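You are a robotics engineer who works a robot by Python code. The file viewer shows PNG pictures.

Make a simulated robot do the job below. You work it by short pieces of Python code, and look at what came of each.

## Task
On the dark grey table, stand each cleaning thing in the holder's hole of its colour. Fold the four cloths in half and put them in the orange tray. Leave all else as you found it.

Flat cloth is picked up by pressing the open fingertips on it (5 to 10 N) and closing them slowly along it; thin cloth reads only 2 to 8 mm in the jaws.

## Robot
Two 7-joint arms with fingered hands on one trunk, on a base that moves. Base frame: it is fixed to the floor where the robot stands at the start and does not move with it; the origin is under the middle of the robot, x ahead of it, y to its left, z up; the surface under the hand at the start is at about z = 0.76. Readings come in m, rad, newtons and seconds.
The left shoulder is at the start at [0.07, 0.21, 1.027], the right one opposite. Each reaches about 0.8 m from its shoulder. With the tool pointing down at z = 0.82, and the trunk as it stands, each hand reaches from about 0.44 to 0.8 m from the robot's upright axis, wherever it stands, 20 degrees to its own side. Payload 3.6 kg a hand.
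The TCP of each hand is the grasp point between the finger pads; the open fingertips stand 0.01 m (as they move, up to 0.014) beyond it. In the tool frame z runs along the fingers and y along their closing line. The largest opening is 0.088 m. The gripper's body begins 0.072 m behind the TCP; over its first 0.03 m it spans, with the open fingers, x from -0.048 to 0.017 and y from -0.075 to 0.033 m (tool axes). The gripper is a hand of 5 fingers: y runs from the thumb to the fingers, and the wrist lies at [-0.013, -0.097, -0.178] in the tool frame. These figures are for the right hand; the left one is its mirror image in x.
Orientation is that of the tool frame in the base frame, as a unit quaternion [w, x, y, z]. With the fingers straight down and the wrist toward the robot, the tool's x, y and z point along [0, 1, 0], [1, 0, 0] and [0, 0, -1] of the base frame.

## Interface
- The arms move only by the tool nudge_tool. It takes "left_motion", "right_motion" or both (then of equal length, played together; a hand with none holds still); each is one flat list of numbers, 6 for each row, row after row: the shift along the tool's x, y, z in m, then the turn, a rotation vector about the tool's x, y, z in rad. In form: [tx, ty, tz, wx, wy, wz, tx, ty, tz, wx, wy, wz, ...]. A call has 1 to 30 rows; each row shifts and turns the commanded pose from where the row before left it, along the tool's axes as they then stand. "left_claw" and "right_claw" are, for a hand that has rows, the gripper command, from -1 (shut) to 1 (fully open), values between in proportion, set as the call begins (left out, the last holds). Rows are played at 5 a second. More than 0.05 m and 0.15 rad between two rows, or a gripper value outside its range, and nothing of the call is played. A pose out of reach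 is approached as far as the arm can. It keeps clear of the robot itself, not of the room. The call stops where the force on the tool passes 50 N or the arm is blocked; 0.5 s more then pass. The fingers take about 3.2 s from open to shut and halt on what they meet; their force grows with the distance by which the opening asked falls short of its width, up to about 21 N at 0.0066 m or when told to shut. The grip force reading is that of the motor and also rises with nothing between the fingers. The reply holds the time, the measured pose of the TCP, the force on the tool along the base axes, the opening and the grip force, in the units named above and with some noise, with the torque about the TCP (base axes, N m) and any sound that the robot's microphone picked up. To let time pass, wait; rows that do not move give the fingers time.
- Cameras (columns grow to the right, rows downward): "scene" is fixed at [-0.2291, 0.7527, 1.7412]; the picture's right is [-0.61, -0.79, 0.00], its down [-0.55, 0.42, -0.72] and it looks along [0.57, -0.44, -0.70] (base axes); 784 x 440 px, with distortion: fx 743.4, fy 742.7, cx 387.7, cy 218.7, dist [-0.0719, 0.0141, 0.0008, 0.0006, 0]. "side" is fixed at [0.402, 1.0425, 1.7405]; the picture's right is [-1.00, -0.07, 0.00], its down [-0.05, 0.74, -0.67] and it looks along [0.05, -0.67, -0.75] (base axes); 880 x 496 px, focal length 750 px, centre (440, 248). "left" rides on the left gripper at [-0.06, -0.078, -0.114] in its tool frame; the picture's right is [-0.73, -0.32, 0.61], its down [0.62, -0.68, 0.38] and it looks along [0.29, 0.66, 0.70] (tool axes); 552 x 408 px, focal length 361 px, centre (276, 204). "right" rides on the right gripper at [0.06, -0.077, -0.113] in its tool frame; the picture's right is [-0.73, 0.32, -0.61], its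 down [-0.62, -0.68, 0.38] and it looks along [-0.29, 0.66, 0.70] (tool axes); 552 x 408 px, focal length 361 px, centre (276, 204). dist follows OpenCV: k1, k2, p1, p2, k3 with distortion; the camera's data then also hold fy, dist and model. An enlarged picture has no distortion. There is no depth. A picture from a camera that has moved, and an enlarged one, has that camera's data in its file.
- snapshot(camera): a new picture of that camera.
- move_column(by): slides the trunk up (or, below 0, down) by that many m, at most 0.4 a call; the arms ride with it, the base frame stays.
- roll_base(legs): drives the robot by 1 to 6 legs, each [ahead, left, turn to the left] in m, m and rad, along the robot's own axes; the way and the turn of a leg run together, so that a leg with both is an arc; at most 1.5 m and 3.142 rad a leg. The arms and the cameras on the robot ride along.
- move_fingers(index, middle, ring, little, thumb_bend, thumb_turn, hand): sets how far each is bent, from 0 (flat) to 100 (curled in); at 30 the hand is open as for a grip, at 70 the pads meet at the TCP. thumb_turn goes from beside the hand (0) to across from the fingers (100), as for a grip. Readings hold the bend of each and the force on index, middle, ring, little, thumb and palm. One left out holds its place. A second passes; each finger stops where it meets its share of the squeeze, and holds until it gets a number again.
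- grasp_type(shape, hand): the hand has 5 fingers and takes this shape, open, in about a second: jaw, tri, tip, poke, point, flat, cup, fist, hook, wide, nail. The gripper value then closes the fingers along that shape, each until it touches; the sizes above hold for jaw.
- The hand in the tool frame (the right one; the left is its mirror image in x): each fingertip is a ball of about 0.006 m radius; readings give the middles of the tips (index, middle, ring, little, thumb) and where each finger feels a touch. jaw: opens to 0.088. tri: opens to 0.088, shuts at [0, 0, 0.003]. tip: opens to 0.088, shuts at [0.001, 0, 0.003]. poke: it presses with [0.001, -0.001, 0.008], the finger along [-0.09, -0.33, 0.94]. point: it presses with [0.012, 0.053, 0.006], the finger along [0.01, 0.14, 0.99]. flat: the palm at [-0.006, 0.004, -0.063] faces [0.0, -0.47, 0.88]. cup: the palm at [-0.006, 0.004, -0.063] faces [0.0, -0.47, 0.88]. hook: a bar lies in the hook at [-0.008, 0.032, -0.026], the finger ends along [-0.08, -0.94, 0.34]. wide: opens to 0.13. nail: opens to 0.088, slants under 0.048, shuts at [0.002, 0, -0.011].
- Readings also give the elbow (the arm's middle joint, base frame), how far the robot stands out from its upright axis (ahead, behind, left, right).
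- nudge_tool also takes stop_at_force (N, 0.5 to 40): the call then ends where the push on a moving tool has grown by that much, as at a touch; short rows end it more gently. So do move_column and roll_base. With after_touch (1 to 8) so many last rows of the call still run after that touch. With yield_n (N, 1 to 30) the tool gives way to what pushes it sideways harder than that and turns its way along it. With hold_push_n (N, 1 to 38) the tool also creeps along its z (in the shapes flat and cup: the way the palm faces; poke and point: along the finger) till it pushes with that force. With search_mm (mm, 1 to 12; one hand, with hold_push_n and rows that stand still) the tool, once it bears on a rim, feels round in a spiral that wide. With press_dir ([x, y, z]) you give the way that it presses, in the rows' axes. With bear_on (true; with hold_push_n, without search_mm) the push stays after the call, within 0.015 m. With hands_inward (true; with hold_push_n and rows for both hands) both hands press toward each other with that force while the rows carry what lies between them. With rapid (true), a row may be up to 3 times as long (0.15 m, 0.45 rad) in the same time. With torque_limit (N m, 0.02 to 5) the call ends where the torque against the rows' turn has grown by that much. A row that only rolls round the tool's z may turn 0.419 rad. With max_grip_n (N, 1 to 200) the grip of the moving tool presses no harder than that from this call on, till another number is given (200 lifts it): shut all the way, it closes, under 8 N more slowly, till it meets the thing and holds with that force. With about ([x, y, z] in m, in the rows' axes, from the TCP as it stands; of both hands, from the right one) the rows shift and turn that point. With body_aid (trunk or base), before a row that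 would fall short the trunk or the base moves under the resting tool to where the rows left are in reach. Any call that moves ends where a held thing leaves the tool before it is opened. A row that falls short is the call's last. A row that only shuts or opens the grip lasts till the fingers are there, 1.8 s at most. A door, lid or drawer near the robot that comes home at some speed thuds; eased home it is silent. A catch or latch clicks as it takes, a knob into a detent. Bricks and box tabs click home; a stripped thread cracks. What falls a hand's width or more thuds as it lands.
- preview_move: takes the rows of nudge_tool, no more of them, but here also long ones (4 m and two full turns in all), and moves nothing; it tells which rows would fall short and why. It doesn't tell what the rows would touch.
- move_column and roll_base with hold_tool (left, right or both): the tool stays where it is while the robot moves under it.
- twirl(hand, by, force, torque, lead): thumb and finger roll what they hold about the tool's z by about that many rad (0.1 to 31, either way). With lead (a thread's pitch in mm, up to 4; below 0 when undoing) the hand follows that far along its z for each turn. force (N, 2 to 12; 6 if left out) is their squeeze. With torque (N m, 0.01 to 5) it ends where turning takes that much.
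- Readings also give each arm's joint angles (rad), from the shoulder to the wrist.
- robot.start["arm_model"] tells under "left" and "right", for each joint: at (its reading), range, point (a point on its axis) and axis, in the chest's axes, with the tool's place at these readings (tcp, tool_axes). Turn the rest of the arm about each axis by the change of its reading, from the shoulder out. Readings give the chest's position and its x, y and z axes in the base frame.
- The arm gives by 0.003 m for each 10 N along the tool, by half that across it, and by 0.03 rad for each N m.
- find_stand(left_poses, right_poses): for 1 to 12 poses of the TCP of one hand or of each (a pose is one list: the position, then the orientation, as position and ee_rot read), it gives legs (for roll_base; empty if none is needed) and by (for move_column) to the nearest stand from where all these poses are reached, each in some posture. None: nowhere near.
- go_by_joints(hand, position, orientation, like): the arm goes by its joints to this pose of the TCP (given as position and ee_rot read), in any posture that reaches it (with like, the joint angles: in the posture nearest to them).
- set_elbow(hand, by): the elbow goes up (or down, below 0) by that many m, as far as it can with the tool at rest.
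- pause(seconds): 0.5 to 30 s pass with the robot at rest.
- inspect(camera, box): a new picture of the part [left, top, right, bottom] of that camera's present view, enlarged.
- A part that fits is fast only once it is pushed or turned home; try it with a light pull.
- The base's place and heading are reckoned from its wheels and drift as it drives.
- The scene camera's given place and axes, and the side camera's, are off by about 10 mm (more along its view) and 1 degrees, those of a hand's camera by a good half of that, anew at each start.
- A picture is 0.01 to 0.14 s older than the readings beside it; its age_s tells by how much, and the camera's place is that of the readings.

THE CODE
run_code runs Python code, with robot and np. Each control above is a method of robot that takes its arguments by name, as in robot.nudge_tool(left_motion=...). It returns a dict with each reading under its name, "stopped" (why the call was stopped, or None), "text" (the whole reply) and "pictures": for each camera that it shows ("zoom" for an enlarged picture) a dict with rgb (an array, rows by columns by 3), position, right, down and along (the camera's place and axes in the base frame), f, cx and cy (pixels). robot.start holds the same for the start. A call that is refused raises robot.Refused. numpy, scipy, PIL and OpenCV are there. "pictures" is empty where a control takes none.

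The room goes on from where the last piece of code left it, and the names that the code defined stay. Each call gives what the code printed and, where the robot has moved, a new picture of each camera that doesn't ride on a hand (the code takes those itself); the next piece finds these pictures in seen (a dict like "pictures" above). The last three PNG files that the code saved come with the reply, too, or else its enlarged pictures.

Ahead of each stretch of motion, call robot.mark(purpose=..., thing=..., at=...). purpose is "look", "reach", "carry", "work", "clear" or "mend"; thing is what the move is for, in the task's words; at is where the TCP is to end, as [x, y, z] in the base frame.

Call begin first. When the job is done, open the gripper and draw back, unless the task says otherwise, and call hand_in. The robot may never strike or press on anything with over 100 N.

Request:
begin()

```text
The code runs in /workdir/runs/start0.
time: 0.0
left_position: [0.3702, 0.3335, 0.9281]
left_ee_rot: [0.001, 0.707, 0.708, -0.001]
left_wrist_force: [0.0, 0.0, 0.0]
left_torque: [0.0, 0.0, 0.0]
left_width: 0.0877
left_finger_force: 0.0
left_shape: jaw
left_bend: [30.0, 30.0, 30.0, 30.0, 30.0, 97.0]
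left_finger forces: [0.0, 0.1, 0.0, 0.0, 0.1, 0.0]
left_fingertips: [[-0.0053, 0.0489, 0.0021], [0.0091, 0.0501, 0.0033], [0.0232, 0.0498, 0.0004], [0.0351, 0.0487, -0.0168], [-0.0003, -0.0498, 0.0005]]
left_joint angles: [0.698, 1.96, -0.508, 2.461, 1.48, -0.99, 0.808]
left_elbow: [0.023, 0.499, 1.123]
right_position: [0.4643, -0.0331, 0.9069]
right_ee_rot: [-0.001, 0.706, 0.708, 0.0]
right_wrist_force: [0.0, 0.0, 0.0]
right_torque: [0.0, 0.0, 0.0]
right_width: 0.0877
right_finger_force: 0.0
right_shape: jaw
right_bend: [30.0, 30.0, 30.0, 30.0, 30.0, 97.0]
right_finger forces: [0.0, 0.0, 0.1, 0.0, 0.0, 0.0]
right_fingertips: [[0.005, 0.0492, 0.0021], [-0.0085, 0.049, 0.0028], [-0.0231, 0.0493, -0.0004], [-0.0374, 0.0476, -0.0162], [0.0004, -0.0508, 0.0016]]
right_joint angles: [2.215, 0.431, -2.035, 2.122, -1.829, 1.176, -1.398]
right_elbow: [0.309, -0.315, 1.191]
trunk travel left (down, up): [-0.563, 0.377]
robot x, y, heading: [-0.0036, 0.0016, 0.0]
stands out: [0.53, 0.27, 0.58, 0.38]
chest position: [0.0019, 0.0011, 1.027]
chest axes: [[1.0, 0.0, -0.0018], [0.0, 1.0, -0.0011], [0.0018, 0.0011, 1.0]]
at 0 s; pictures: scene, side
```

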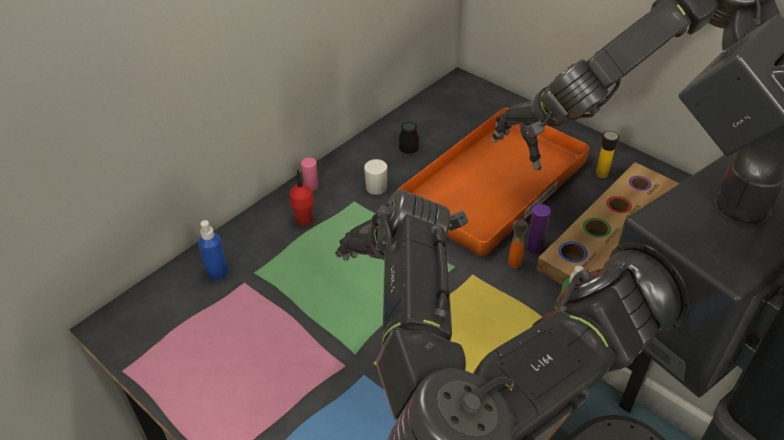

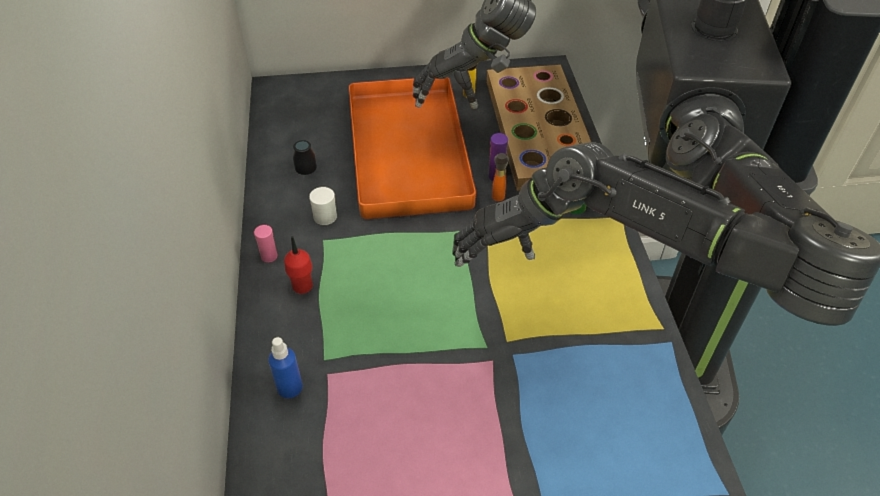

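```python
from PIL import Image
import cv2, os, json
print(os.getcwd())
st=robot.start
print(st.keys())
for k,v in st['pictures'].items():
    print(k,{a:(b if a!='rgb' else b.shape) for a,b in v.items()})
print(json.dumps(st['arm_model'],default=lambda x:np.asarray(x).tolist()))
def save(p,n,s=1):
    im=Image.fromarray(np.asarray(p['rgb']).astype(np.uint8))
    if s!=1: im=im.resize((int(im.width*s),int(im.height*s)),Image.LANCZOS)
    im.save(n)
r=robot.inspect(camera='side',box=[460,50,640,230]); z1=r['pictures']['zoom']; print(r['text']); print({a:(b if a!='rgb' else b.shape) for a,b in z1.items()})
r=robot.inspect(camera='scene',box=[490,110,710,310]); z2=r['pictures']['zoom']
save(z1,'z1.png');save(z2,'z2.png')
```

```text
/workdir/runs/start0
dict_keys(['stopped', 'text', 'time', 'left_position', 'left_ee_rot', 'left_wrist_force', 'left_torque', 'left_width', 'left_finger_force', 'left_shape', 'left_bend', 'left_finger forces', 'left_fingertips', 'left_joint angles', 'left_elbow', 'right_position', 'right_ee_rot', 'right_wrist_force', 'right_torque', 'right_width', 'right_finger_force', 'right_shape', 'right_bend', 'right_finger forces', 'right_fingertips', 'right_joint angles', 'right_elbow', 'trunk travel left (down, up)', 'robot x, y, heading', 'stands out', 'chest position', 'chest axes', 'pictures', 'arm_model'])
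scene {'position': array([-0.2291,  0.7527,  1.7412]), 'right': array([-0.6103, -0.7921,  0.    ]), 'down': array([-0.5506,  0.4243, -0.7189]), 'along': array([ 0.5695, -0.4388, -0.6951]), 'f': 743.4, 'cx': 387.7, 'cy': 218.7, 'fy': 742.7, 'dist': array([-0.0719,  0.0141,  0.0008,  0.0006,  0.    ]), 'model': 'radial', 'age_s': 0.051, 'rgb': (440, 784, 3)}
right {'position': array([0.3867, 0.026 , 1.0214]), 'right': array([ 0.3262, -0.7256,  0.606 ]), 'down': array([-0.6795, -0.6255, -0.3834]), 'along': array([ 0.6573, -0.2867, -0.697 ]), 'f': 361.4, 'cx': 276.0, 'cy': 204.0, 'age_s': 0.027, 'rgb': (408, 552, 3)}
left {'position': array([0.2926, 0.2751, 1.0413]), 'right': array([-0.3211, -0.7278, -0.606 ]), 'down': array([-0.6819,  0.6217, -0.3854]), 'along': array([ 0.6572,  0.2895, -0.6959]), 'f': 361.4, 'cx': 276.0, 'cy': 204.0, 'age_s': 0.038, 'rgb': (408, 552, 3)}
side {'position': array([0.402 , 1.0425, 1.7405]), 'right': array([-0.9977, -0.0678,  0.    ]), 'down': array([-0.0505,  0.7434, -0.6669]), 'along': array([ 0.0452, -0.6654, -0.7451]), 'f': 750.2, 'cx': 440.0, 'cy': 248.0, 'age_s': 0.037, 'rgb': (496, 880, 3)}
{"left": {"at": [0.69778, 1.96018, -0.50754, 2.46057, 1.47917, -0.9889, 0.80756], "range": [[-1.15192, 2.96706], [-0.40143, 2.56563], [-2.56563, 2.56563], [0.03491, 2.51327], [-2.86234, 2.86234], [-1.41372, 1.41372], [-3.00197, 3.00197]], "point": [[0.0681, 0.1412, 0.0004], [0.0681, 0.2092, 0.0005], [0.0456, 0.2943, 0.0273], [0.021, 0.4982, 0.0963], [0.1121, 0.4632, 0.0983], [0.2692, 0.3439, 0.0808], [0.3024, 0.3439, 0.037]], "axis": [[0.0, -1.0, -0.0011], [0.765, -0.0007, 0.644], [0.2444, -0.9248, -0.2914], [0.1488, 0.3327, -0.9312], [-0.7931, 0.6026, 0.0886], [-0.5745, -0.6919, -0.4373], [-0.6048, -0.0011, 0.7964]], "slides": [false, false, false,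 false, false, false, false], "tcp": [0.3667, 0.3315, -0.0967], "tool_axes": [[-0.0014, 1.0, 0.0004], [1.0, 0.0014, 0.0037], [0.0037, 0.0004, -1.0]]}, "right": {"at": [2.21517, 0.43092, -2.03505, 2.12302, -1.82998, 1.17583, -1.39836], "range": [[-1.15192, 2.96706], [-0.40143, 2.56563], [-2.56563, 2.56563], [0.03491, 2.51327], [-2.86234, 2.86234], [-1.41372, 1.41372], [-3.00197, 3.00197]], "point": [[0.0681, -0.1435, 0.0001], [0.0681, -0.2114, 0.0], [0.1349, -0.2499, 0.0503], [0.3072, -0.3161, 0.1639], [0.3434, -0.2291, 0.1383], [0.3638, -0.0487, 0.0593], [0.397, -0.0484, 0.0154]], "axis": [[0.0, -1.0, -0.0011], [0.6021, 0.0009, -0.7984], [0.7254, -0.4183, 0.5466], [-0.3891, 0.4059, 0.827], [0.1029, 0.9112, -0.3989], [-0.7852, -0.1718, -0.5949], [0.6032, 0.005, -0.7976]], "slides": [false, false, false, false, false, false, false], "tcp": [0.4609, -0.0351, -0.1183], "tool_axes": [[-0.0032, 1.0, 0.0039], [1.0, 0.0032, 0.0018], [0.0017, 0.0039, -1.0]]}}
2.76 times; it has an f, cx and cy of its own
{'position': array([0.402 , 1.0425, 1.7405]), 'right': array([-0.9977, -0.0678,  0.    ]), 'down': array([-0.0505,  0.7434, -0.6669]), 'along': array([ 0.0452, -0.6654, -0.7451]), 'f': 2067.3, 'cx': 136.9, 'cy': 545.6, 'age_s': 0.037, 'rgb': (496, 880, 3)}
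at 0 s; pictures: z1.png, z2.png
```

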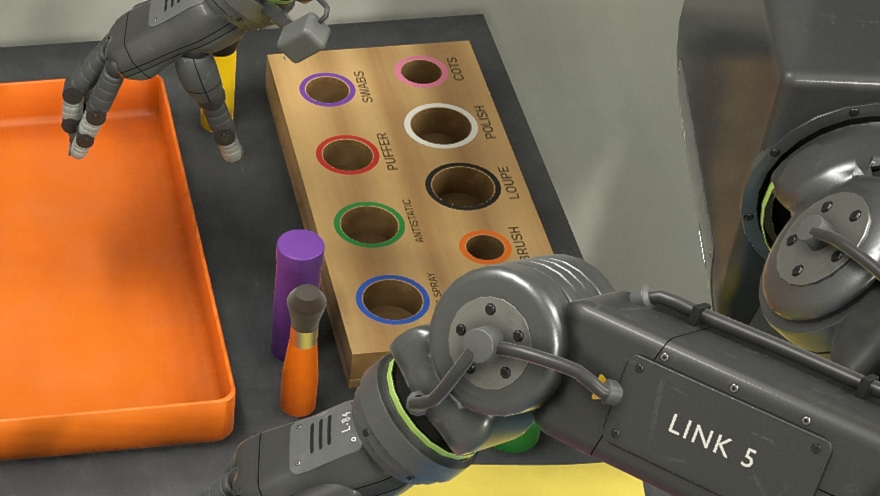

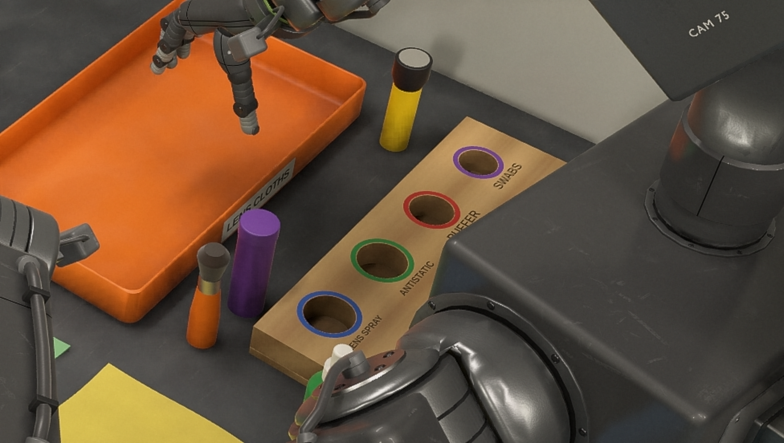

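```python
P0=dict(st['pictures'])
a=np.hstack([P0['left']['rgb'],P0['right']['rgb']]); Image.fromarray(a).resize((1656,612),Image.LANCZOS).save('hands.png')
r=robot.inspect(camera='side',box=[230,120,400,420]); z3=r['pictures']['zoom'];print(r['text'])
r=robot.inspect(camera='scene',box=[180,100,440,290]); z4=r['pictures']['zoom'];print(r['text'])
save(z3,'z3.png',1.5);save(z4,'z4.png',1.5)
```

```text
1.65 times; it has an f, cx and cy of its own
2.31 times; it has an f, cx and cy of its own
at 0 s; pictures: hands.png, z3.png, z4.png
```

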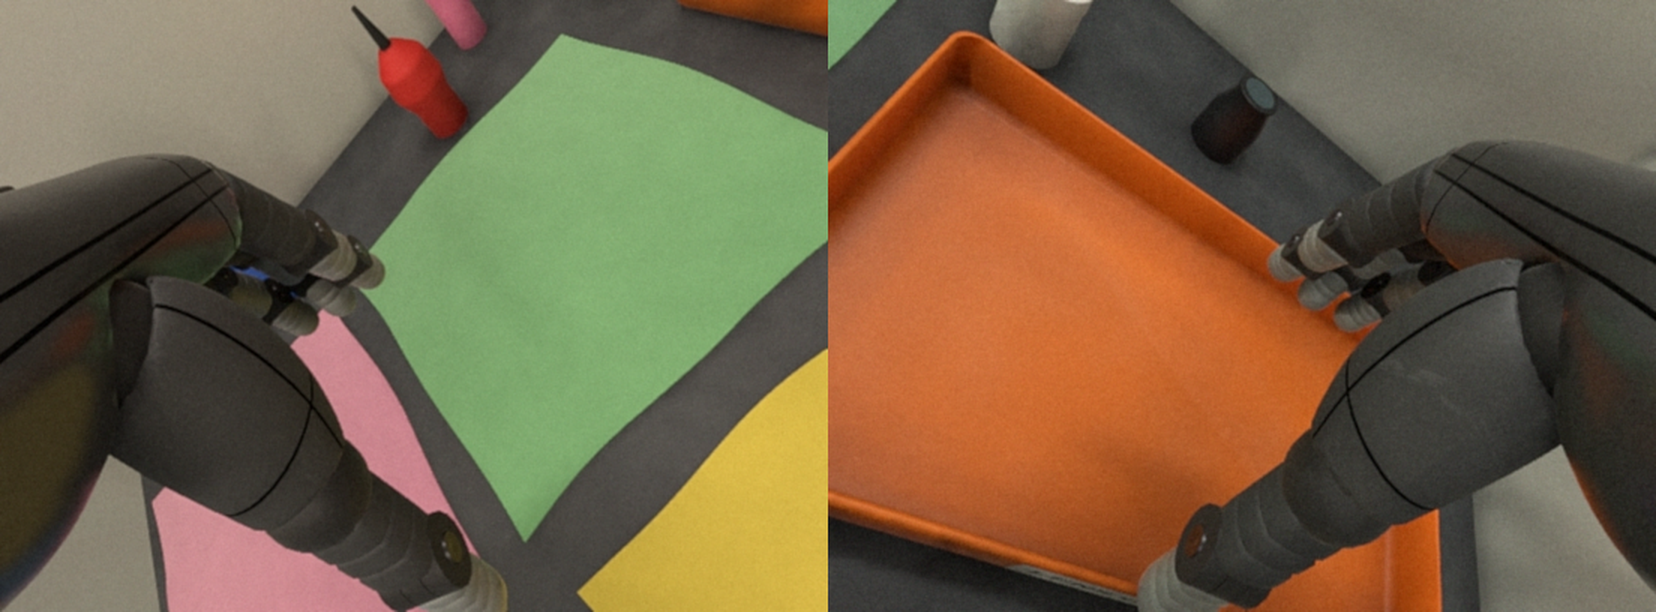

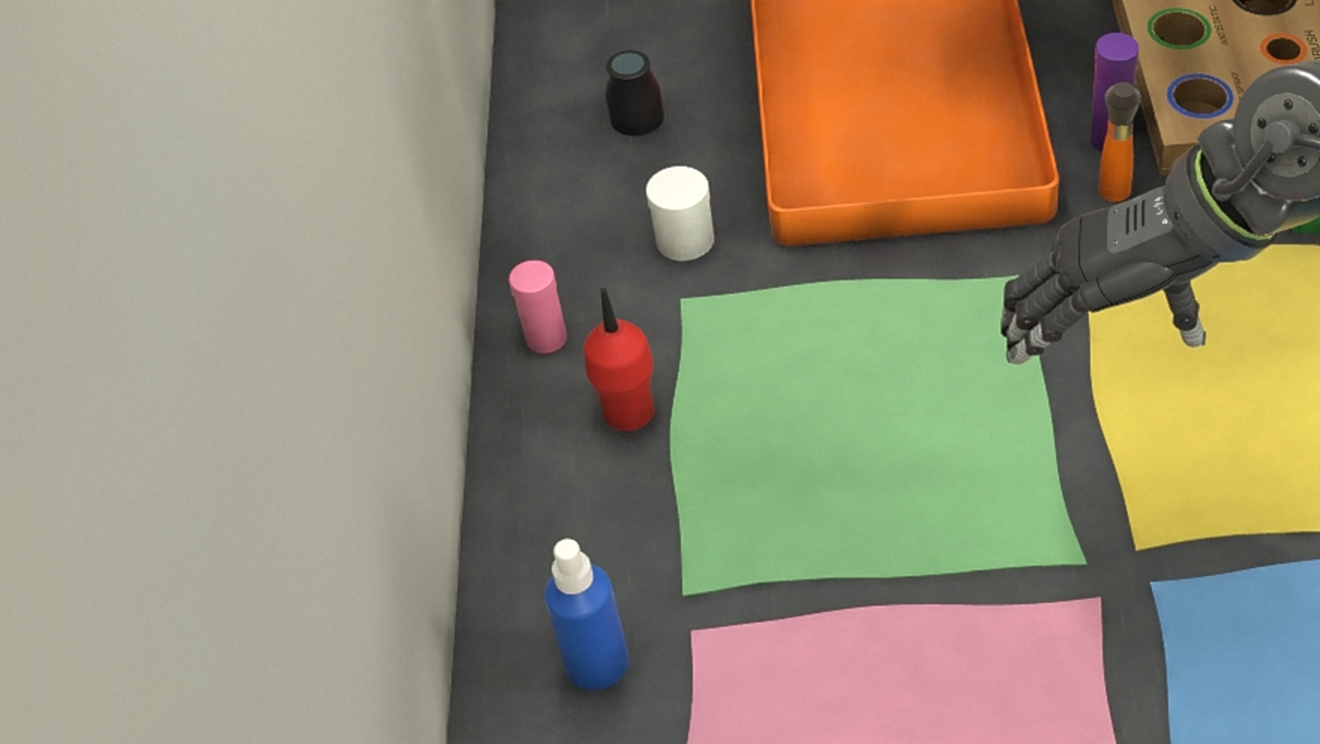

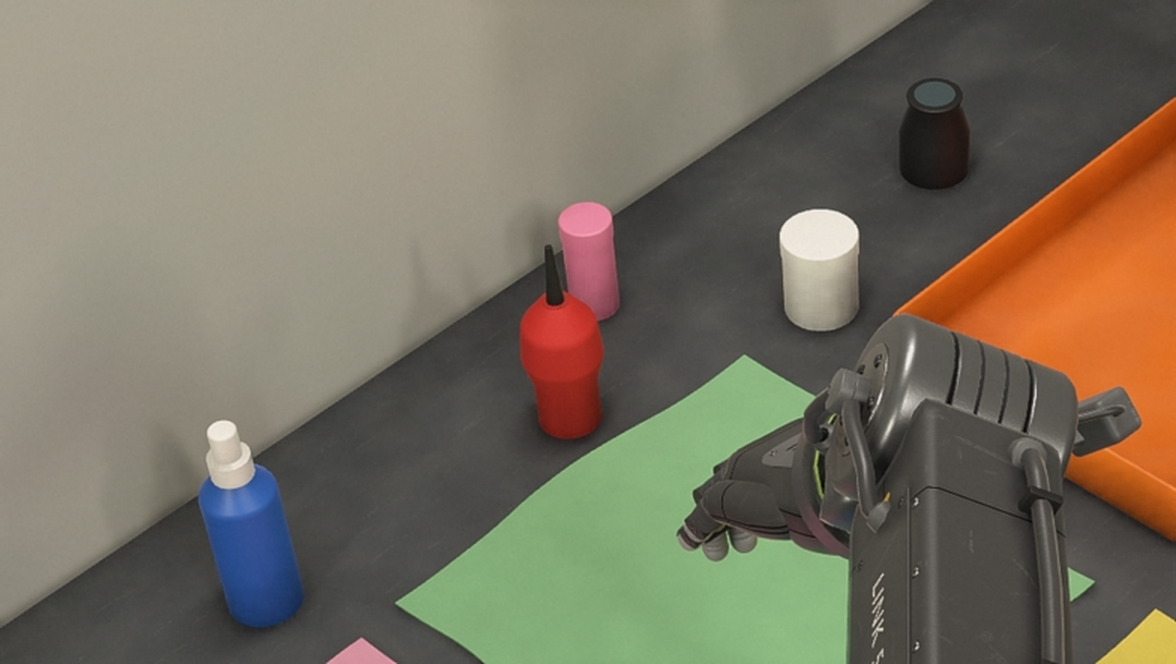

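```python
from scipy.spatial.transform import Rotation as Rot
from scipy.optimize import least_squares
np.set_printoptions(precision=4,suppress=True,linewidth=170)
def camR(p): return np.array([p['right'],p['down'],p['along']],float).T
def ray(p,uv):
    uv=np.asarray(uv,float)
    fy=p.get('fy',p['f'])
    if p.get('dist') is not None and np.any(np.asarray(p['dist'])!=0):
        K=np.array([[p['f'],0,p['cx']],[0,fy,p['cy']],[0,0,1.]])
        x,y=cv2.undistortPoints(uv.reshape(1,1,2),K,np.asarray(p['dist'],float)).ravel()
    else: x,y=(uv[0]-p['cx'])/p['f'],(uv[1]-p['cy'])/fy
    return np.array([x,y,1.])
def onz(p,uv,z):
    d=camR(p)@ray(p,uv); o=np.asarray(p['position'],float); return o+d*(z-o[2])/d[2]
def proj(p,X):
    c=camR(p).T@(np.asarray(X,float)-p['position']); x,y=c[0]/c[2],c[1]/c[2]
    if p.get('dist') is not None:
        k1,k2,p1,p2,k3=p['dist']; r2=x*x+y*y; f=1+k1*r2+k2*r2*r2+k3*r2**3
        x,y=x*f+2*p1*x*y+p2*(r2+2*x*x), y*f+p1*(r2+2*y*y)+2*p2*x*y
    return np.array([p['f']*x+p['cx'],p.get('fy',p['f'])*y+p['cy']])
def tri(obs):
    A=np.zeros((3,3));b=np.zeros(3)
    for p,uv in obs:
        d=camR(p)@ray(p,uv);d/=np.linalg.norm(d);M=np.eye(3)-np.outer(d,d);A+=M;b+=M@p['position']
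    X=np.linalg.solve(A,b); return X,[np.round(proj(p,X)-uv,1) for p,uv in obs]
def qR(q): return Rot.from_quat([q[1],q[2],q[3],q[0]]).as_matrix()
def Rq(R):
    q=Rot.from_matrix(R).as_quat(); return [q[3],q[0],q[1],q[2]]
S,C=P0['side'],P0['scene']
for n,uv in dict(g1=(323,240),g2=(324,360),g3=(487,348),p1=(328,375),p2=(493,361),b1=(513,354),b2=(672,342),b3=(729,494),y1=(507,342),y2=(664,329),y3=(621,218),tr1=(360,207),t1=(252,77),t2=(566,56),t3=(745,495),t4=(225,495)).items(): print(n,onz(S,uv,.76))
for n,uv in dict(g1=(355,201),g2=(255,272),g3=(355,353),g4=(455,266),p1=(245,283),p2=(345,366),p3=(123,372),b1=(364,375),y0=(473,275),t1=(458,68),t5=(70,330)).items(): print(n,onz(C,uv,.76))
print('holes')
for n,a,b in [('purple',(327,89),(478,162)),('red',(347,154),(432,210)),('green',(369,224),(382,261)),('blue',(392,299),(330,314))]: print(n,tri([(z1,a),(z2,b)]))
```

```text
g1 [0.6695 0.162  0.76  ]
g2 [0.6248 0.4111 0.76  ]
g3 [0.3737 0.3717 0.76  ]
p1 [0.6141 0.4375 0.76  ]
p2 [0.3639 0.3952 0.76  ]
b1 [0.3331 0.3802 0.76  ]
b2 [0.0829 0.3406 0.76  ]
b3 [0.0401 0.587  0.76  ]
y1 [0.3426 0.3582 0.76  ]
y2 [0.0922 0.3161 0.76  ]
y3 [0.1379 0.0715 0.76  ]
tr1 [0.6156 0.0756 0.76  ]
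t1 [ 0.9091 -0.3096  0.76  ]
t2 [ 0.2152 -0.4375  0.76  ]
t3 [0.0188 0.5869 0.76  ]
t4 [0.7217 0.6347 0.76  ]
g1 [0.653  0.1534 0.76  ]
g2 [0.6106 0.4026 0.76  ]
g3 [0.3613 0.364  0.76  ]
g4 [0.4054 0.1124 0.76  ]
p1 [0.5989 0.4297 0.76  ]
p2 [0.3507 0.3912 0.76  ]
p3 [0.554  0.6777 0.76  ]
b1 [0.3188 0.3774 0.76  ]
y0 [0.3699 0.1014 0.76  ]
t1 [ 0.8864 -0.3211  0.76  ]
t5 [0.6866 0.7154 0.76  ]
holes
purple (array([ 0.3445, -0.3275,  0.7627]), [array([-0.4, -2.3]), array([-0.7,  1.7])])
red (array([ 0.3286, -0.2446,  0.7625]), [array([-0.3, -1.6]), array([-0.5,  1.2])])
green (array([ 0.3124, -0.1596,  0.7638]), [array([-0.2, -1. ]), array([-0.3,  0.7])])
blue (array([ 0.2967, -0.077 ,  0.7642]), [array([-0.2, -1.1]), array([-0.4,  0.8])])
at 0 s; pictures: none, as the robot has not moved
```

```python
import time
def zoom(cam,cx,cy,k=6):
    W,H={'side':(880,496),'scene':(784,440),'left':(552,408),'right':(552,408)}[cam]
    w,h=W/k,H/k
    l=min(max(cx-w/2,0),W-w);t=min(max(cy-h/2,0),H-h)
    return robot.inspect(camera=cam,box=[float(l),float(t),float(l+w),float(t+h)])['pictures']['zoom']
def mosaic(cam,box,k=4):
    W,H={'side':(880,496),'scene':(784,440),'left':(552,408),'right':(552,408)}[cam]
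    l,t,r_,b=box; w,h=W/k,H/k
    nx=int(np.ceil((r_-l)/(w*0.9)));ny=int(np.ceil((b-t)/(h*0.9)))
    base=P0[cam]; f=base['f']*k; cx=(base['cx']+.5-l)*k-.5; cy=(base['cy']+.5-t)*k-.5
    out=np.zeros((int((b-t)*k),int((r_-l)*k),3),np.uint8)
    for j in range(ny):
        for i in range(nx):
            z=zoom(cam,l+(i+.5)*(r_-l)/nx,t+(j+.5)*(b-t)/ny,k)
            s=f/z['f']; M=np.array([[s,0,cx-s*z['cx']],[0,s,cy-s*z['cy']]])
            im=cv2.warpAffine(z['rgb'],M,(out.shape[1],out.shape[0]),flags=cv2.INTER_LINEAR,borderMode=cv2.BORDER_REPLICATE)
            m=cv2.warpAffine(np.full(z['rgb'].shape[:2],255,np.uint8),M,(out.shape[1],out.shape[0]))>250
            out[m]=im[m]
    return dict(position=z['position'],right=z['right'],down=z['down'],along=z['along'],f=f,cx=cx,cy=cy,rgb=out,cam=cam)
t0=time.time()
MS=mosaic('side',[200,0,760,496],5); print(time.time()-t0)
MC=mosaic('scene',[50,40,700,440],5); print(time.time()-t0)
save(MS,'MS0.png');save(MC,'MC0.png')
def crop(p,c,w=400,h=300,s=2,name=None,marks=(),grid=50):
    l=int(c[0]-w/2);t=int(c[1]-h/2)
    M=np.array([[s,0,(-l+.5)*s-.5],[0,s,(-t+.5)*s-.5]],float)
    im=cv2.warpAffine(np.ascontiguousarray(p['rgb']),M,(int(w*s),int(h*s)),flags=cv2.INTER_CUBIC)
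    if grid:
        for x in range((l//grid+1)*grid,l+w,grid):
            X=int(round((x-l+.5)*s-.5));cv2.line(im,(X,0),(X,8),(0,255,255),1);cv2.putText(im,str(x),(X-15,20),0,.4,(0,255,255),1)
        for y in range((t//grid+1)*grid,t+h,grid):
            Y=int(round((y-t+.5)*s-.5));cv2.line(im,(0,Y),(8,Y),(0,255,255),1);cv2.putText(im,str(y),(10,Y+4),0,.4,(0,255,255),1)
    for m in marks:
        cv2.drawMarker(im,(int(round((m[0]-l+.5)*s-.5)),int(round((m[1]-t+.5)*s-.5))),(255,0,255),cv2.MARKER_CROSS,9,1)
    if name: Image.fromarray(im).save(name)
    return im
def tips(r,h): return np.asarray(r[h+'_position'])+np.asarray(r[h+'_fingertips'])@qR(r[h+'_ee_rot']).T
ims=[]
for M_ in (MS,MC):
    row=[]
    for h in('left','right'):
        T=[proj(M_,x) for x in tips(st,h)]; c=np.mean([T[0],T[4]],0); print(h,np.round(T,1).tolist())
        row.append(crop(M_,c,480,280,1.7,marks=T))
    ims.append(np.hstack(row))
Image.fromarray(np.vstack(ims)).save('tips.png')
```

```text
19.054960012435913
41.85055589675903
left [[1310.6, 1281.3], [1304.0, 1321.7], [1302.8, 1352.9], [1305.9, 1346.1], [1654.3, 1308.0]]
right [[1093.8, 558.9], [1097.6, 537.2], [1099.9, 505.1], [1107.0, 445.4], [1374.2, 560.8]]
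left [[1493.7, 1058.0], [1452.5, 1079.8], [1413.9, 1095.0], [1379.5, 1075.5], [1679.9, 1260.4]]
right [[2146.3, 512.5], [2173.8, 500.3], [2203.3, 477.8], [2239.4, 430.6], [2352.5, 647.3]]
at 0 s; pictures: tips.png
```

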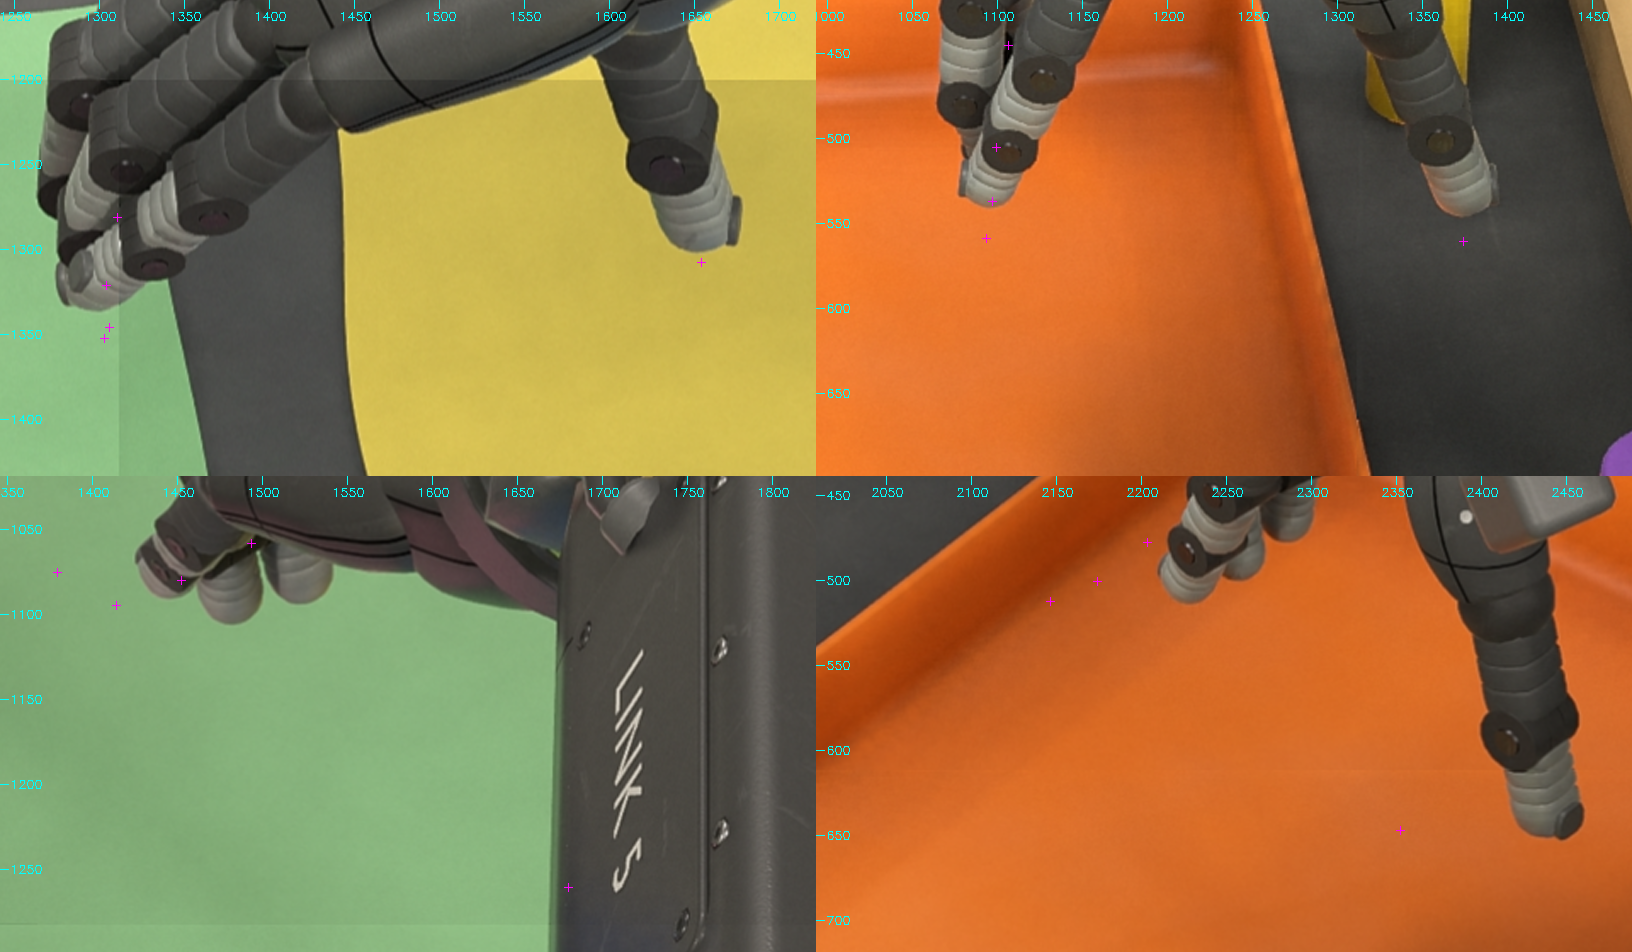

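```python
def m_uv(M_,uv):  # raw picture px -> mosaic px
    d=ray(P0[M_['cam']],uv); return np.array([M_['f']*d[0]+M_['cx'],M_['f']*d[1]+M_['cy']])
featS=dict(g1=(323,240),g2=(324,360),g3=(487,348),p1=(328,375),p2=(493,361),b1=(513,354),t1=(252,77),h1=(487,69),h2=(516,180),b2=(672,342),y1=(507,342),y2=(664,329))
featC=dict(g1=(355,201),g2=(255,272),g3=(355,353),p1=(245,283),p2=(345,366),b1=(364,375),t1=(458,68),h1=(634,163),h2=(538,257),g4=(455,266),y0=(473,275),p3=(123,372))
def sheet(M_,feats,name,w=100,s=3.2,cols=4,conv=True):
    ims=[]
    for n,uv in feats.items():
        c=m_uv(M_,uv) if conv else np.array(uv)
        im=crop(M_,c,w,w,s,grid=20,marks=[] if conv else [c]); cv2.putText(im,n,(150,50),0,.8,(255,255,255),2); ims.append(im)
    while len(ims)%cols: ims.append(ims[0]*0)
    Image.fromarray(np.vstack([np.hstack(ims[i:i+cols]) for i in range(0,len(ims),cols)])).save(name)
sheet(MS,featS,'fs.png');sheet(MC,featC,'fc.png')
```

```text
at 0 s; pictures: fs.png, fc.png
```

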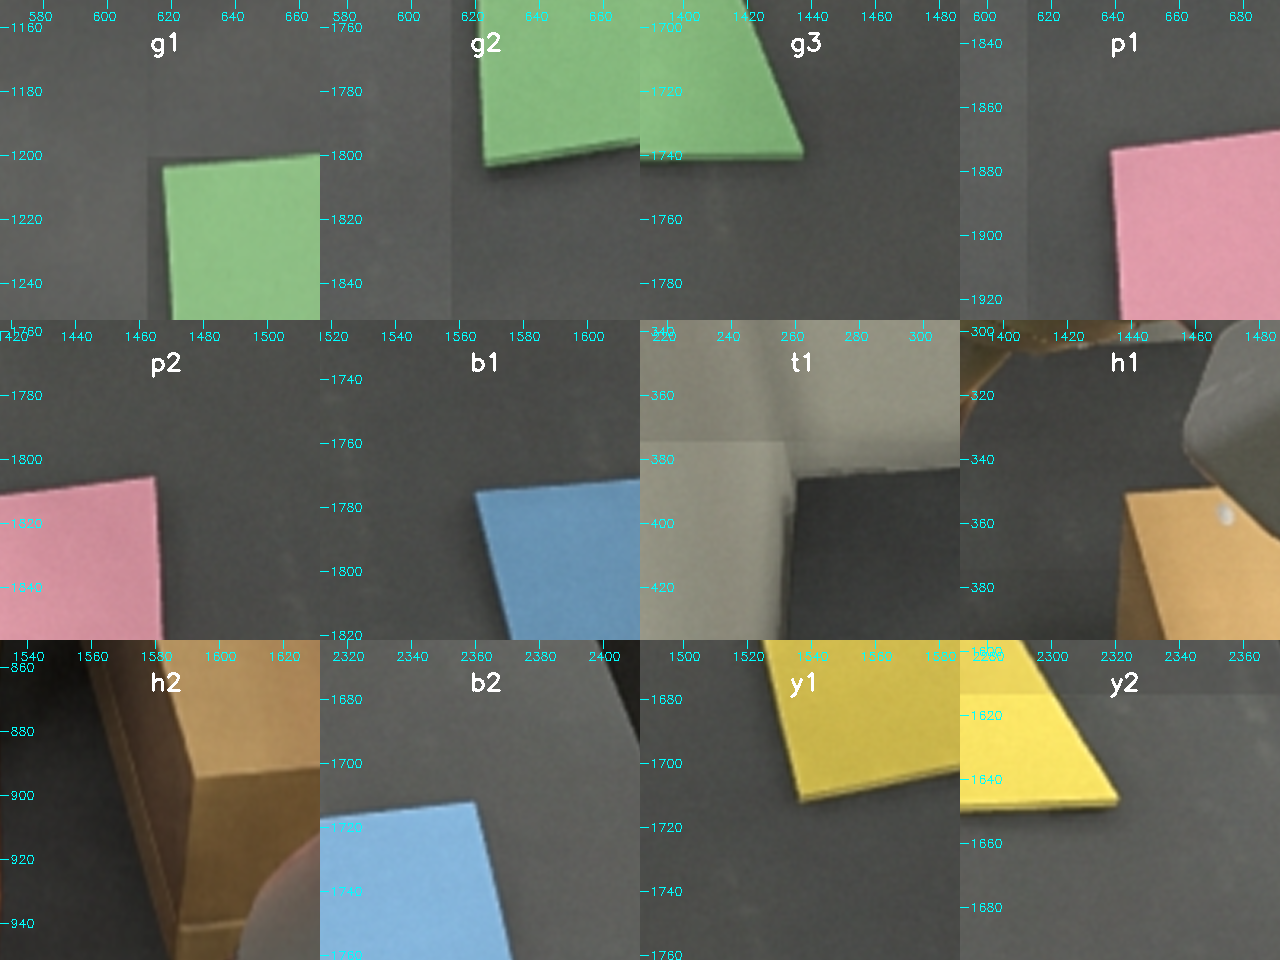

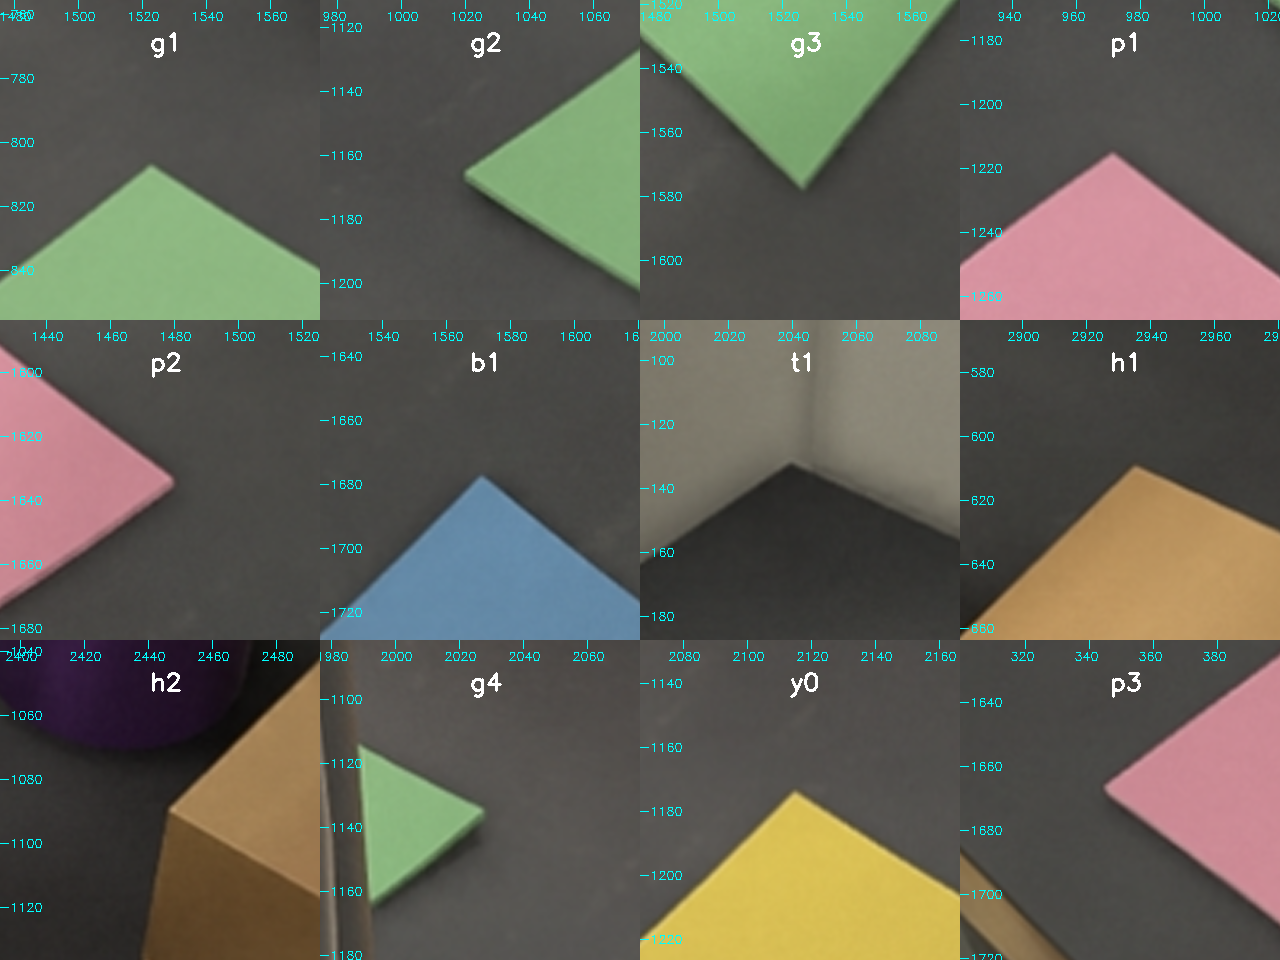

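```python
crop(MS,(1690,600),600,600,2,'hs.png'); crop(MC,(2740,860),700,600,2,'hc.png')
zl=mosaic('left',[0,0,552,408],2); zr=mosaic('right',[0,0,552,408],2)
im=np.hstack([crop(zl,(552,408),1104,816,.85,marks=[proj(zl,x) for x in tips(st,'left')],grid=100),crop(zr,(552,408),1104,816,.85,marks=[proj(zr,x) for x in tips(st,'right')],grid=100)])
Image.fromarray(im).save('hh.png')
```

```text
at 0 s; pictures: hs.png, hc.png, hh.png
```

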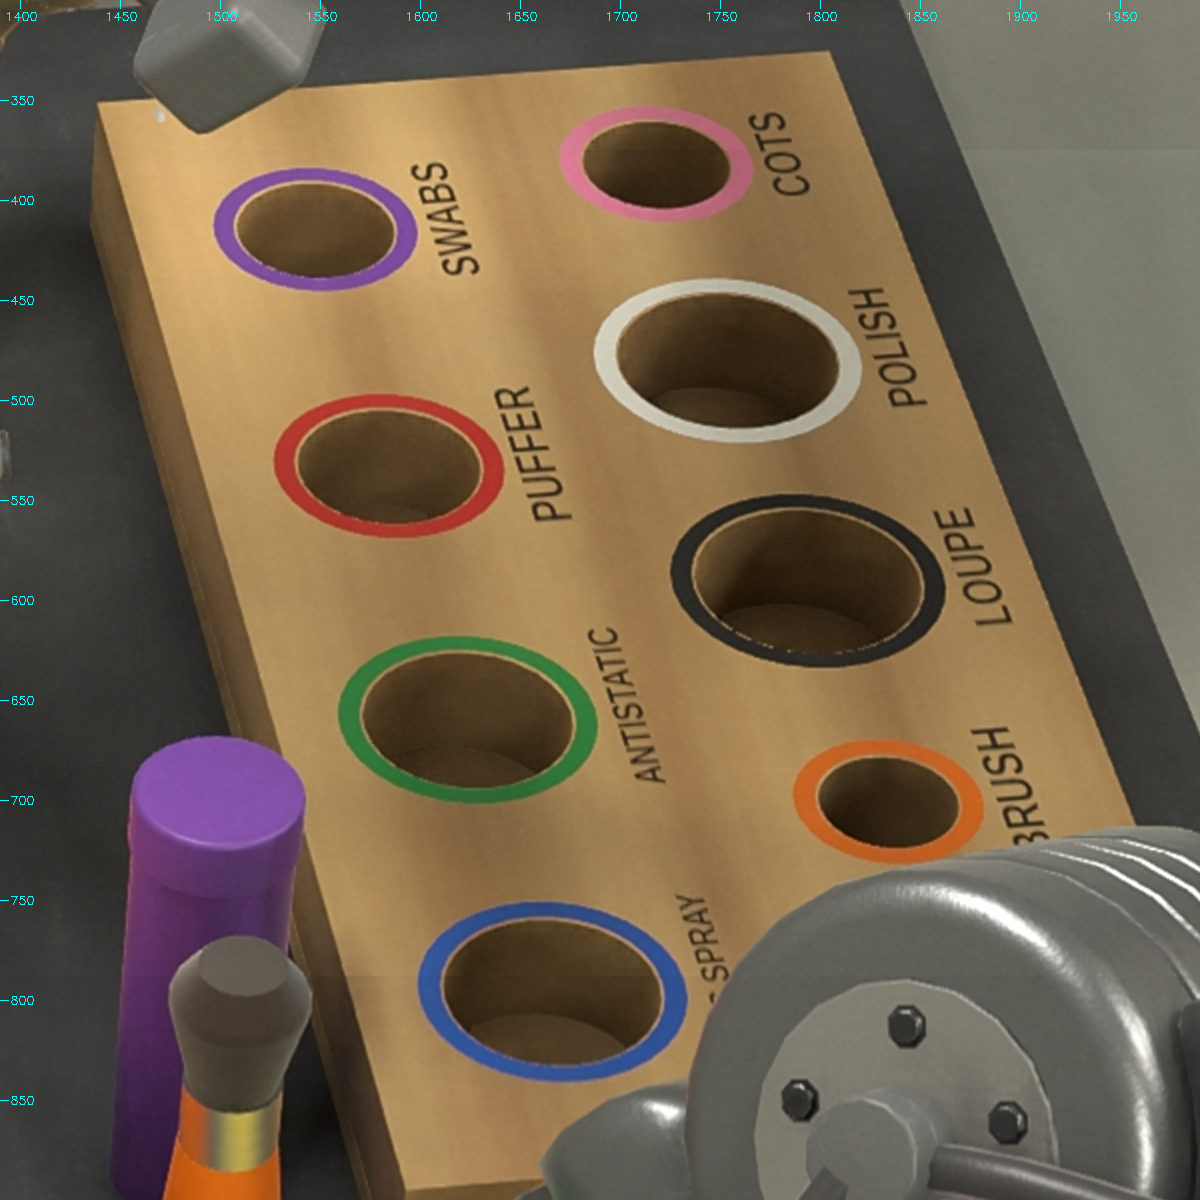

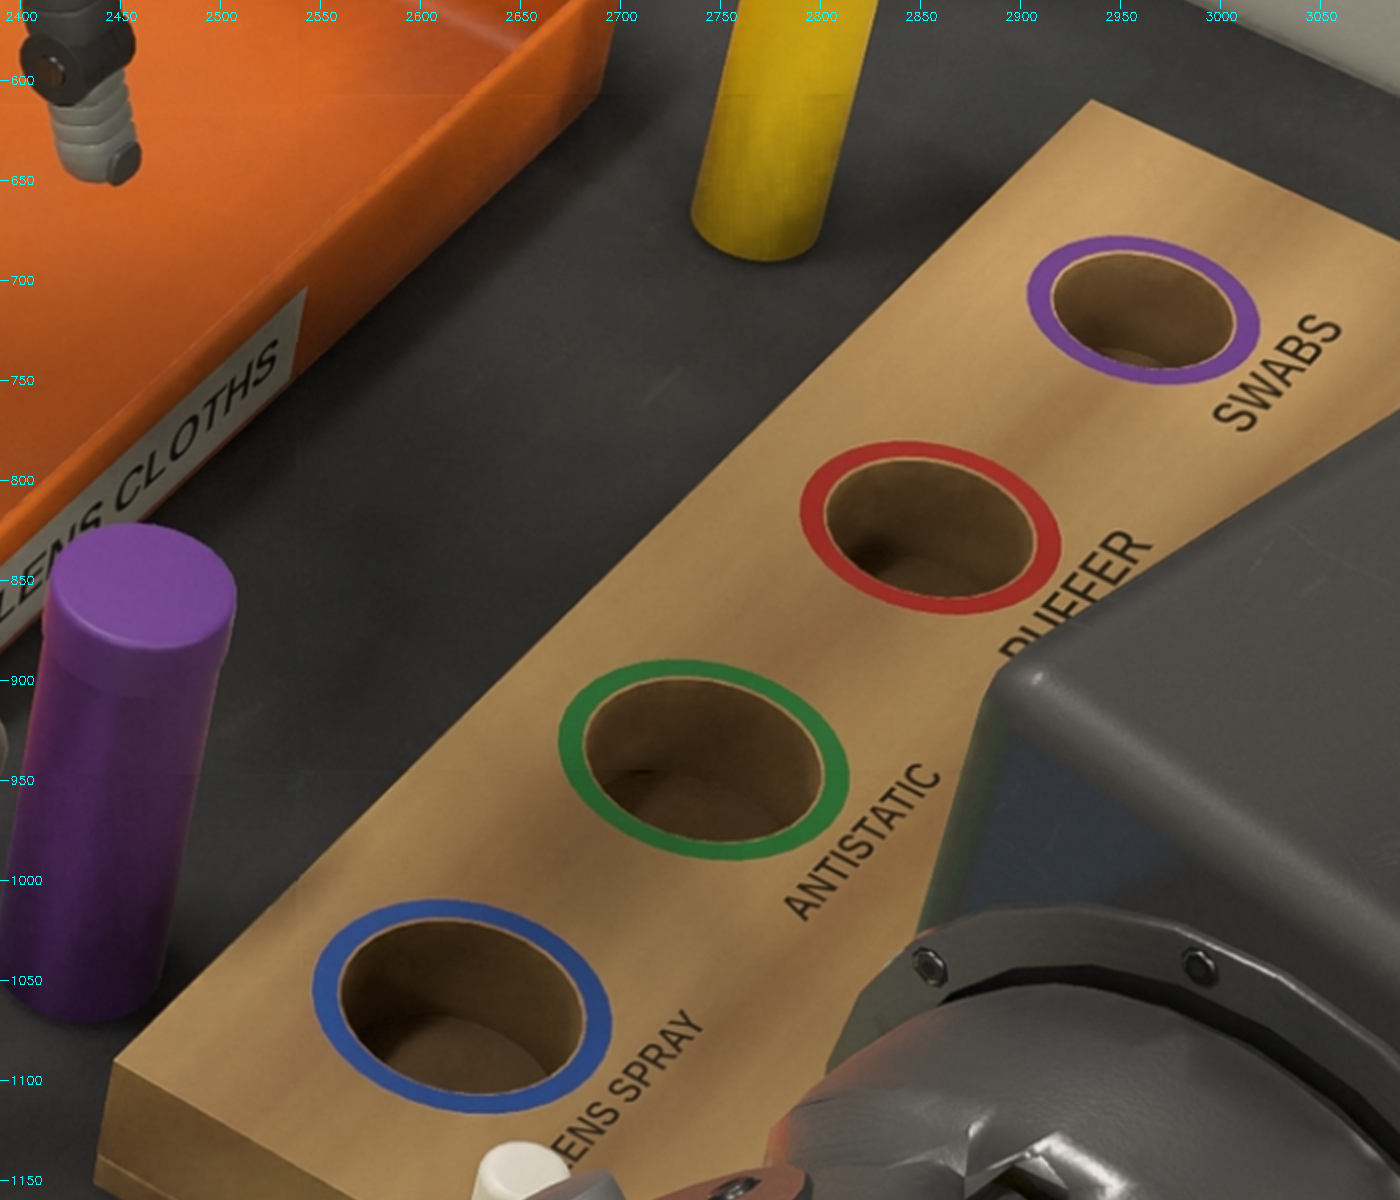

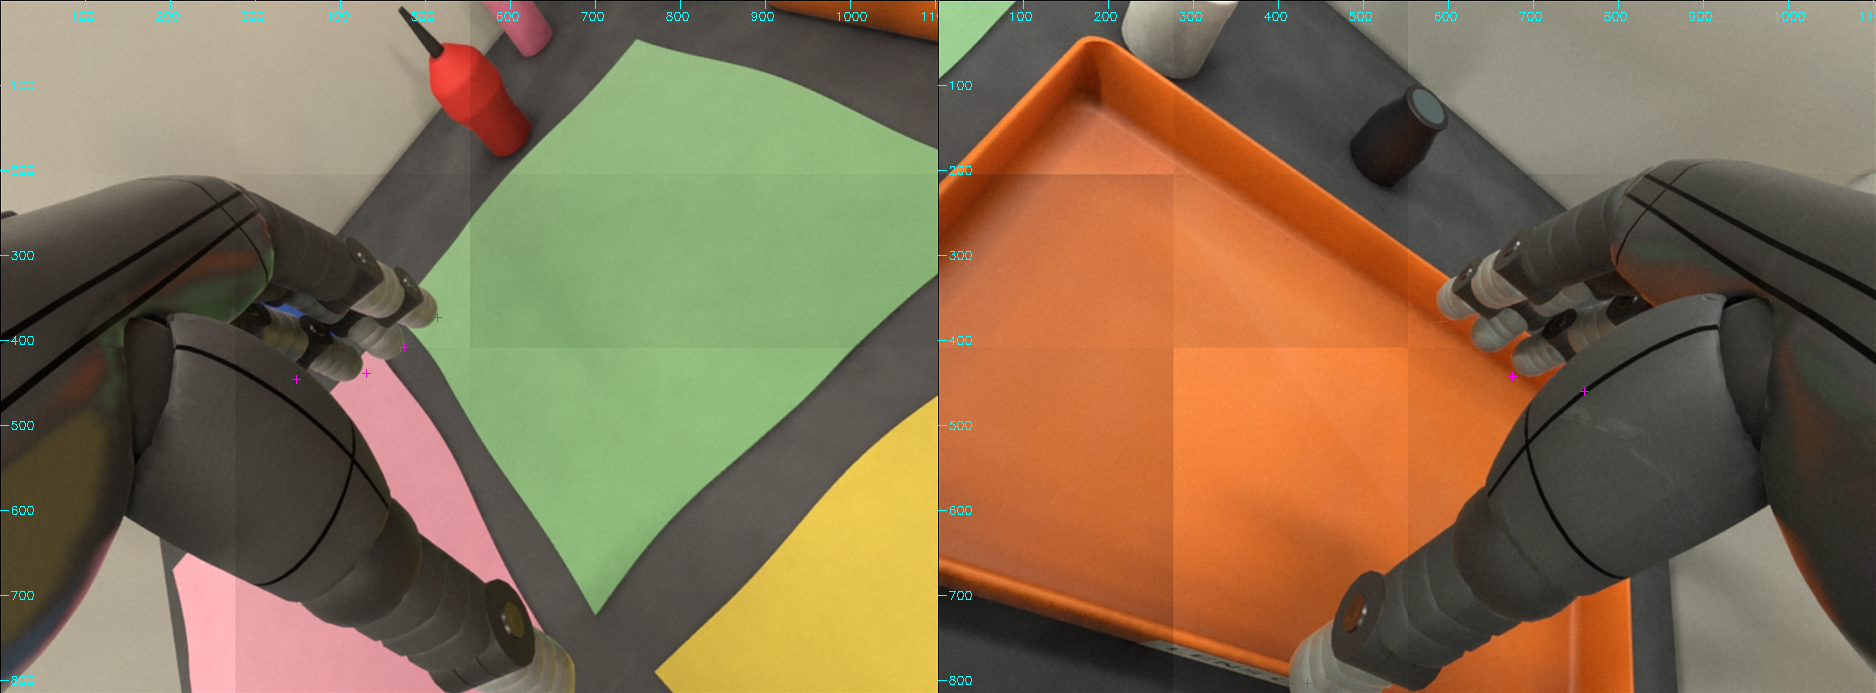

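```python
def hs(x,y): return (1390+(x+.5)/2-.5,300+(y+.5)/2-.5)
def hc(x,y): return (2390+(x+.5)/2-.5,560+(y+.5)/2-.5)
def ringfit(M_,c,rad=90,tol=40):
    # fit outer ellipse of coloured ring around c
    l,t=int(c[0]-rad),int(c[1]-rad); im=M_['rgb'][t:t+2*rad,l:l+2*rad]
    return im,l,t
def ring_outer(M_,c,a,b,edge):
    # edge: a pixel on the ring; returns ellipse of ring's outer contour
    rad=int(a*1.35); l,t=int(c[0]-rad),int(c[1]-rad); im=cv2.GaussianBlur(M_['rgb'][t:t+2*rad,l:l+2*rad],(3,3),0)
    lab=cv2.cvtColor(im,cv2.COLOR_RGB2LAB).astype(float); ref=lab[int(edge[1]-t),int(edge[0]-l)]
    bg=np.median(np.r_[lab[0],lab[-1]],0); d=np.linalg.norm(lab-ref,axis=2); th=np.linalg.norm(bg-ref)/2
    m=(d<th).astype(np.uint8); n,lb=cv2.connectedComponents(m); m=(lb==lb[int(edge[1]-t),int(edge[0]-l)]).astype(np.uint8)
    cs,_=cv2.findContours(m,cv2.RETR_EXTERNAL,cv2.CHAIN_APPROX_NONE); e=cv2.fitEllipse(max(cs,key=len))
    return np.array(e[0])+[l,t],e[1],e[2]
HS=dict(purple=(316,229,102),red=(389,465,115),green=(468,719,130),blue=(552,991,135),pink=(657,164,97),white=(728,360,134),black=(808,580,137),orange=(888,801,95))
HC=dict(purple=(1143,310,116),red=(930,527,131),green=(704,760,146),blue=(462,1006,150))
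hpS={};hpC={}
for n,(x,y,a) in HS.items():
    e=ring_outer(MS,hs(x,y),a/2,0,hs(x-a+11,y-4)); hpS[n]=e[0]; print(n,np.round(hs(x,y),1),e)
for n,(x,y,a) in HC.items():
    e=ring_outer(MC,hc(x,y),a/2,0,hc(x-a+13,y-14)); hpC[n]=e[0]; print(n,np.round(hc(x,y),1),e)
ims=[crop(zl,c,80,80,4,grid=20) for c in [(749,47),(701,722),(770,790),(203,671),(472,8)]]
ims2=[crop(zl,(450,400),200,160,2,grid=50),crop(zr,(650,400),200,160,2,grid=50),crop(zr,(573,126),100,80,4,grid=20),crop(zr,(270,50),200,160,2,grid=20)]
Image.fromarray(np.vstack([np.hstack(ims),np.hstack(ims2)])).save('hl.png')
```

```text
purple [1547.8  414.2] (array([1547.336 ,  414.2835]), (60.18775939941406, 100.74407196044922), 93.90162658691406)
red [1584.2  532.2] (array([1584.0466,  532.672 ]), (70.79024505615234, 114.55607604980469), 94.41236877441406)
green [1623.8  659.2] (array([1623.3544,  659.4203]), (82.36196899414062, 128.9576873779297), 95.23625946044922)
blue [1665.8  795.2] (array([1665.6361,  795.4707]), (88.48827362060547, 134.1284942626953), 96.13079071044922)
pink [1718.2  381.8] (array([1716.0955,  381.7712]), (57.33824920654297, 95.14016723632812), 95.47847747802734)
white [1753.8  479.8] (array([1737.048 ,  465.0564]), (91.5746841430664, 184.99241638183594), 124.28269958496094)
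black [1793.8  589.8] (array([1793.6738,  589.9016]), (84.86863708496094, 136.84210205078125), 96.58502197265625)
orange [1833.8  700.2] (array([1833.8957,  700.2957]), (60.422767639160156, 95.03628540039062), 97.17010498046875)
purple [2961.2  714.8] (array([2961.3552,  714.7301]), (70.50302124023438, 117.05318450927734), 102.41649627685547)
red [2854.8  823.2] (array([2854.6188,  823.5844]), (82.884765625, 131.69821166992188), 102.39440155029297)
green [2741.8  939.8] (array([2741.2111,  939.4895]), (96.78392791748047, 146.41456604003906), 102.41301727294922)
blue [2620.8 1062.8] (array([2620.6288, 1062.7848]), (103.2884521484375, 150.52830505371094), 102.48673248291016)
at 0 s; pictures: hl.png
```

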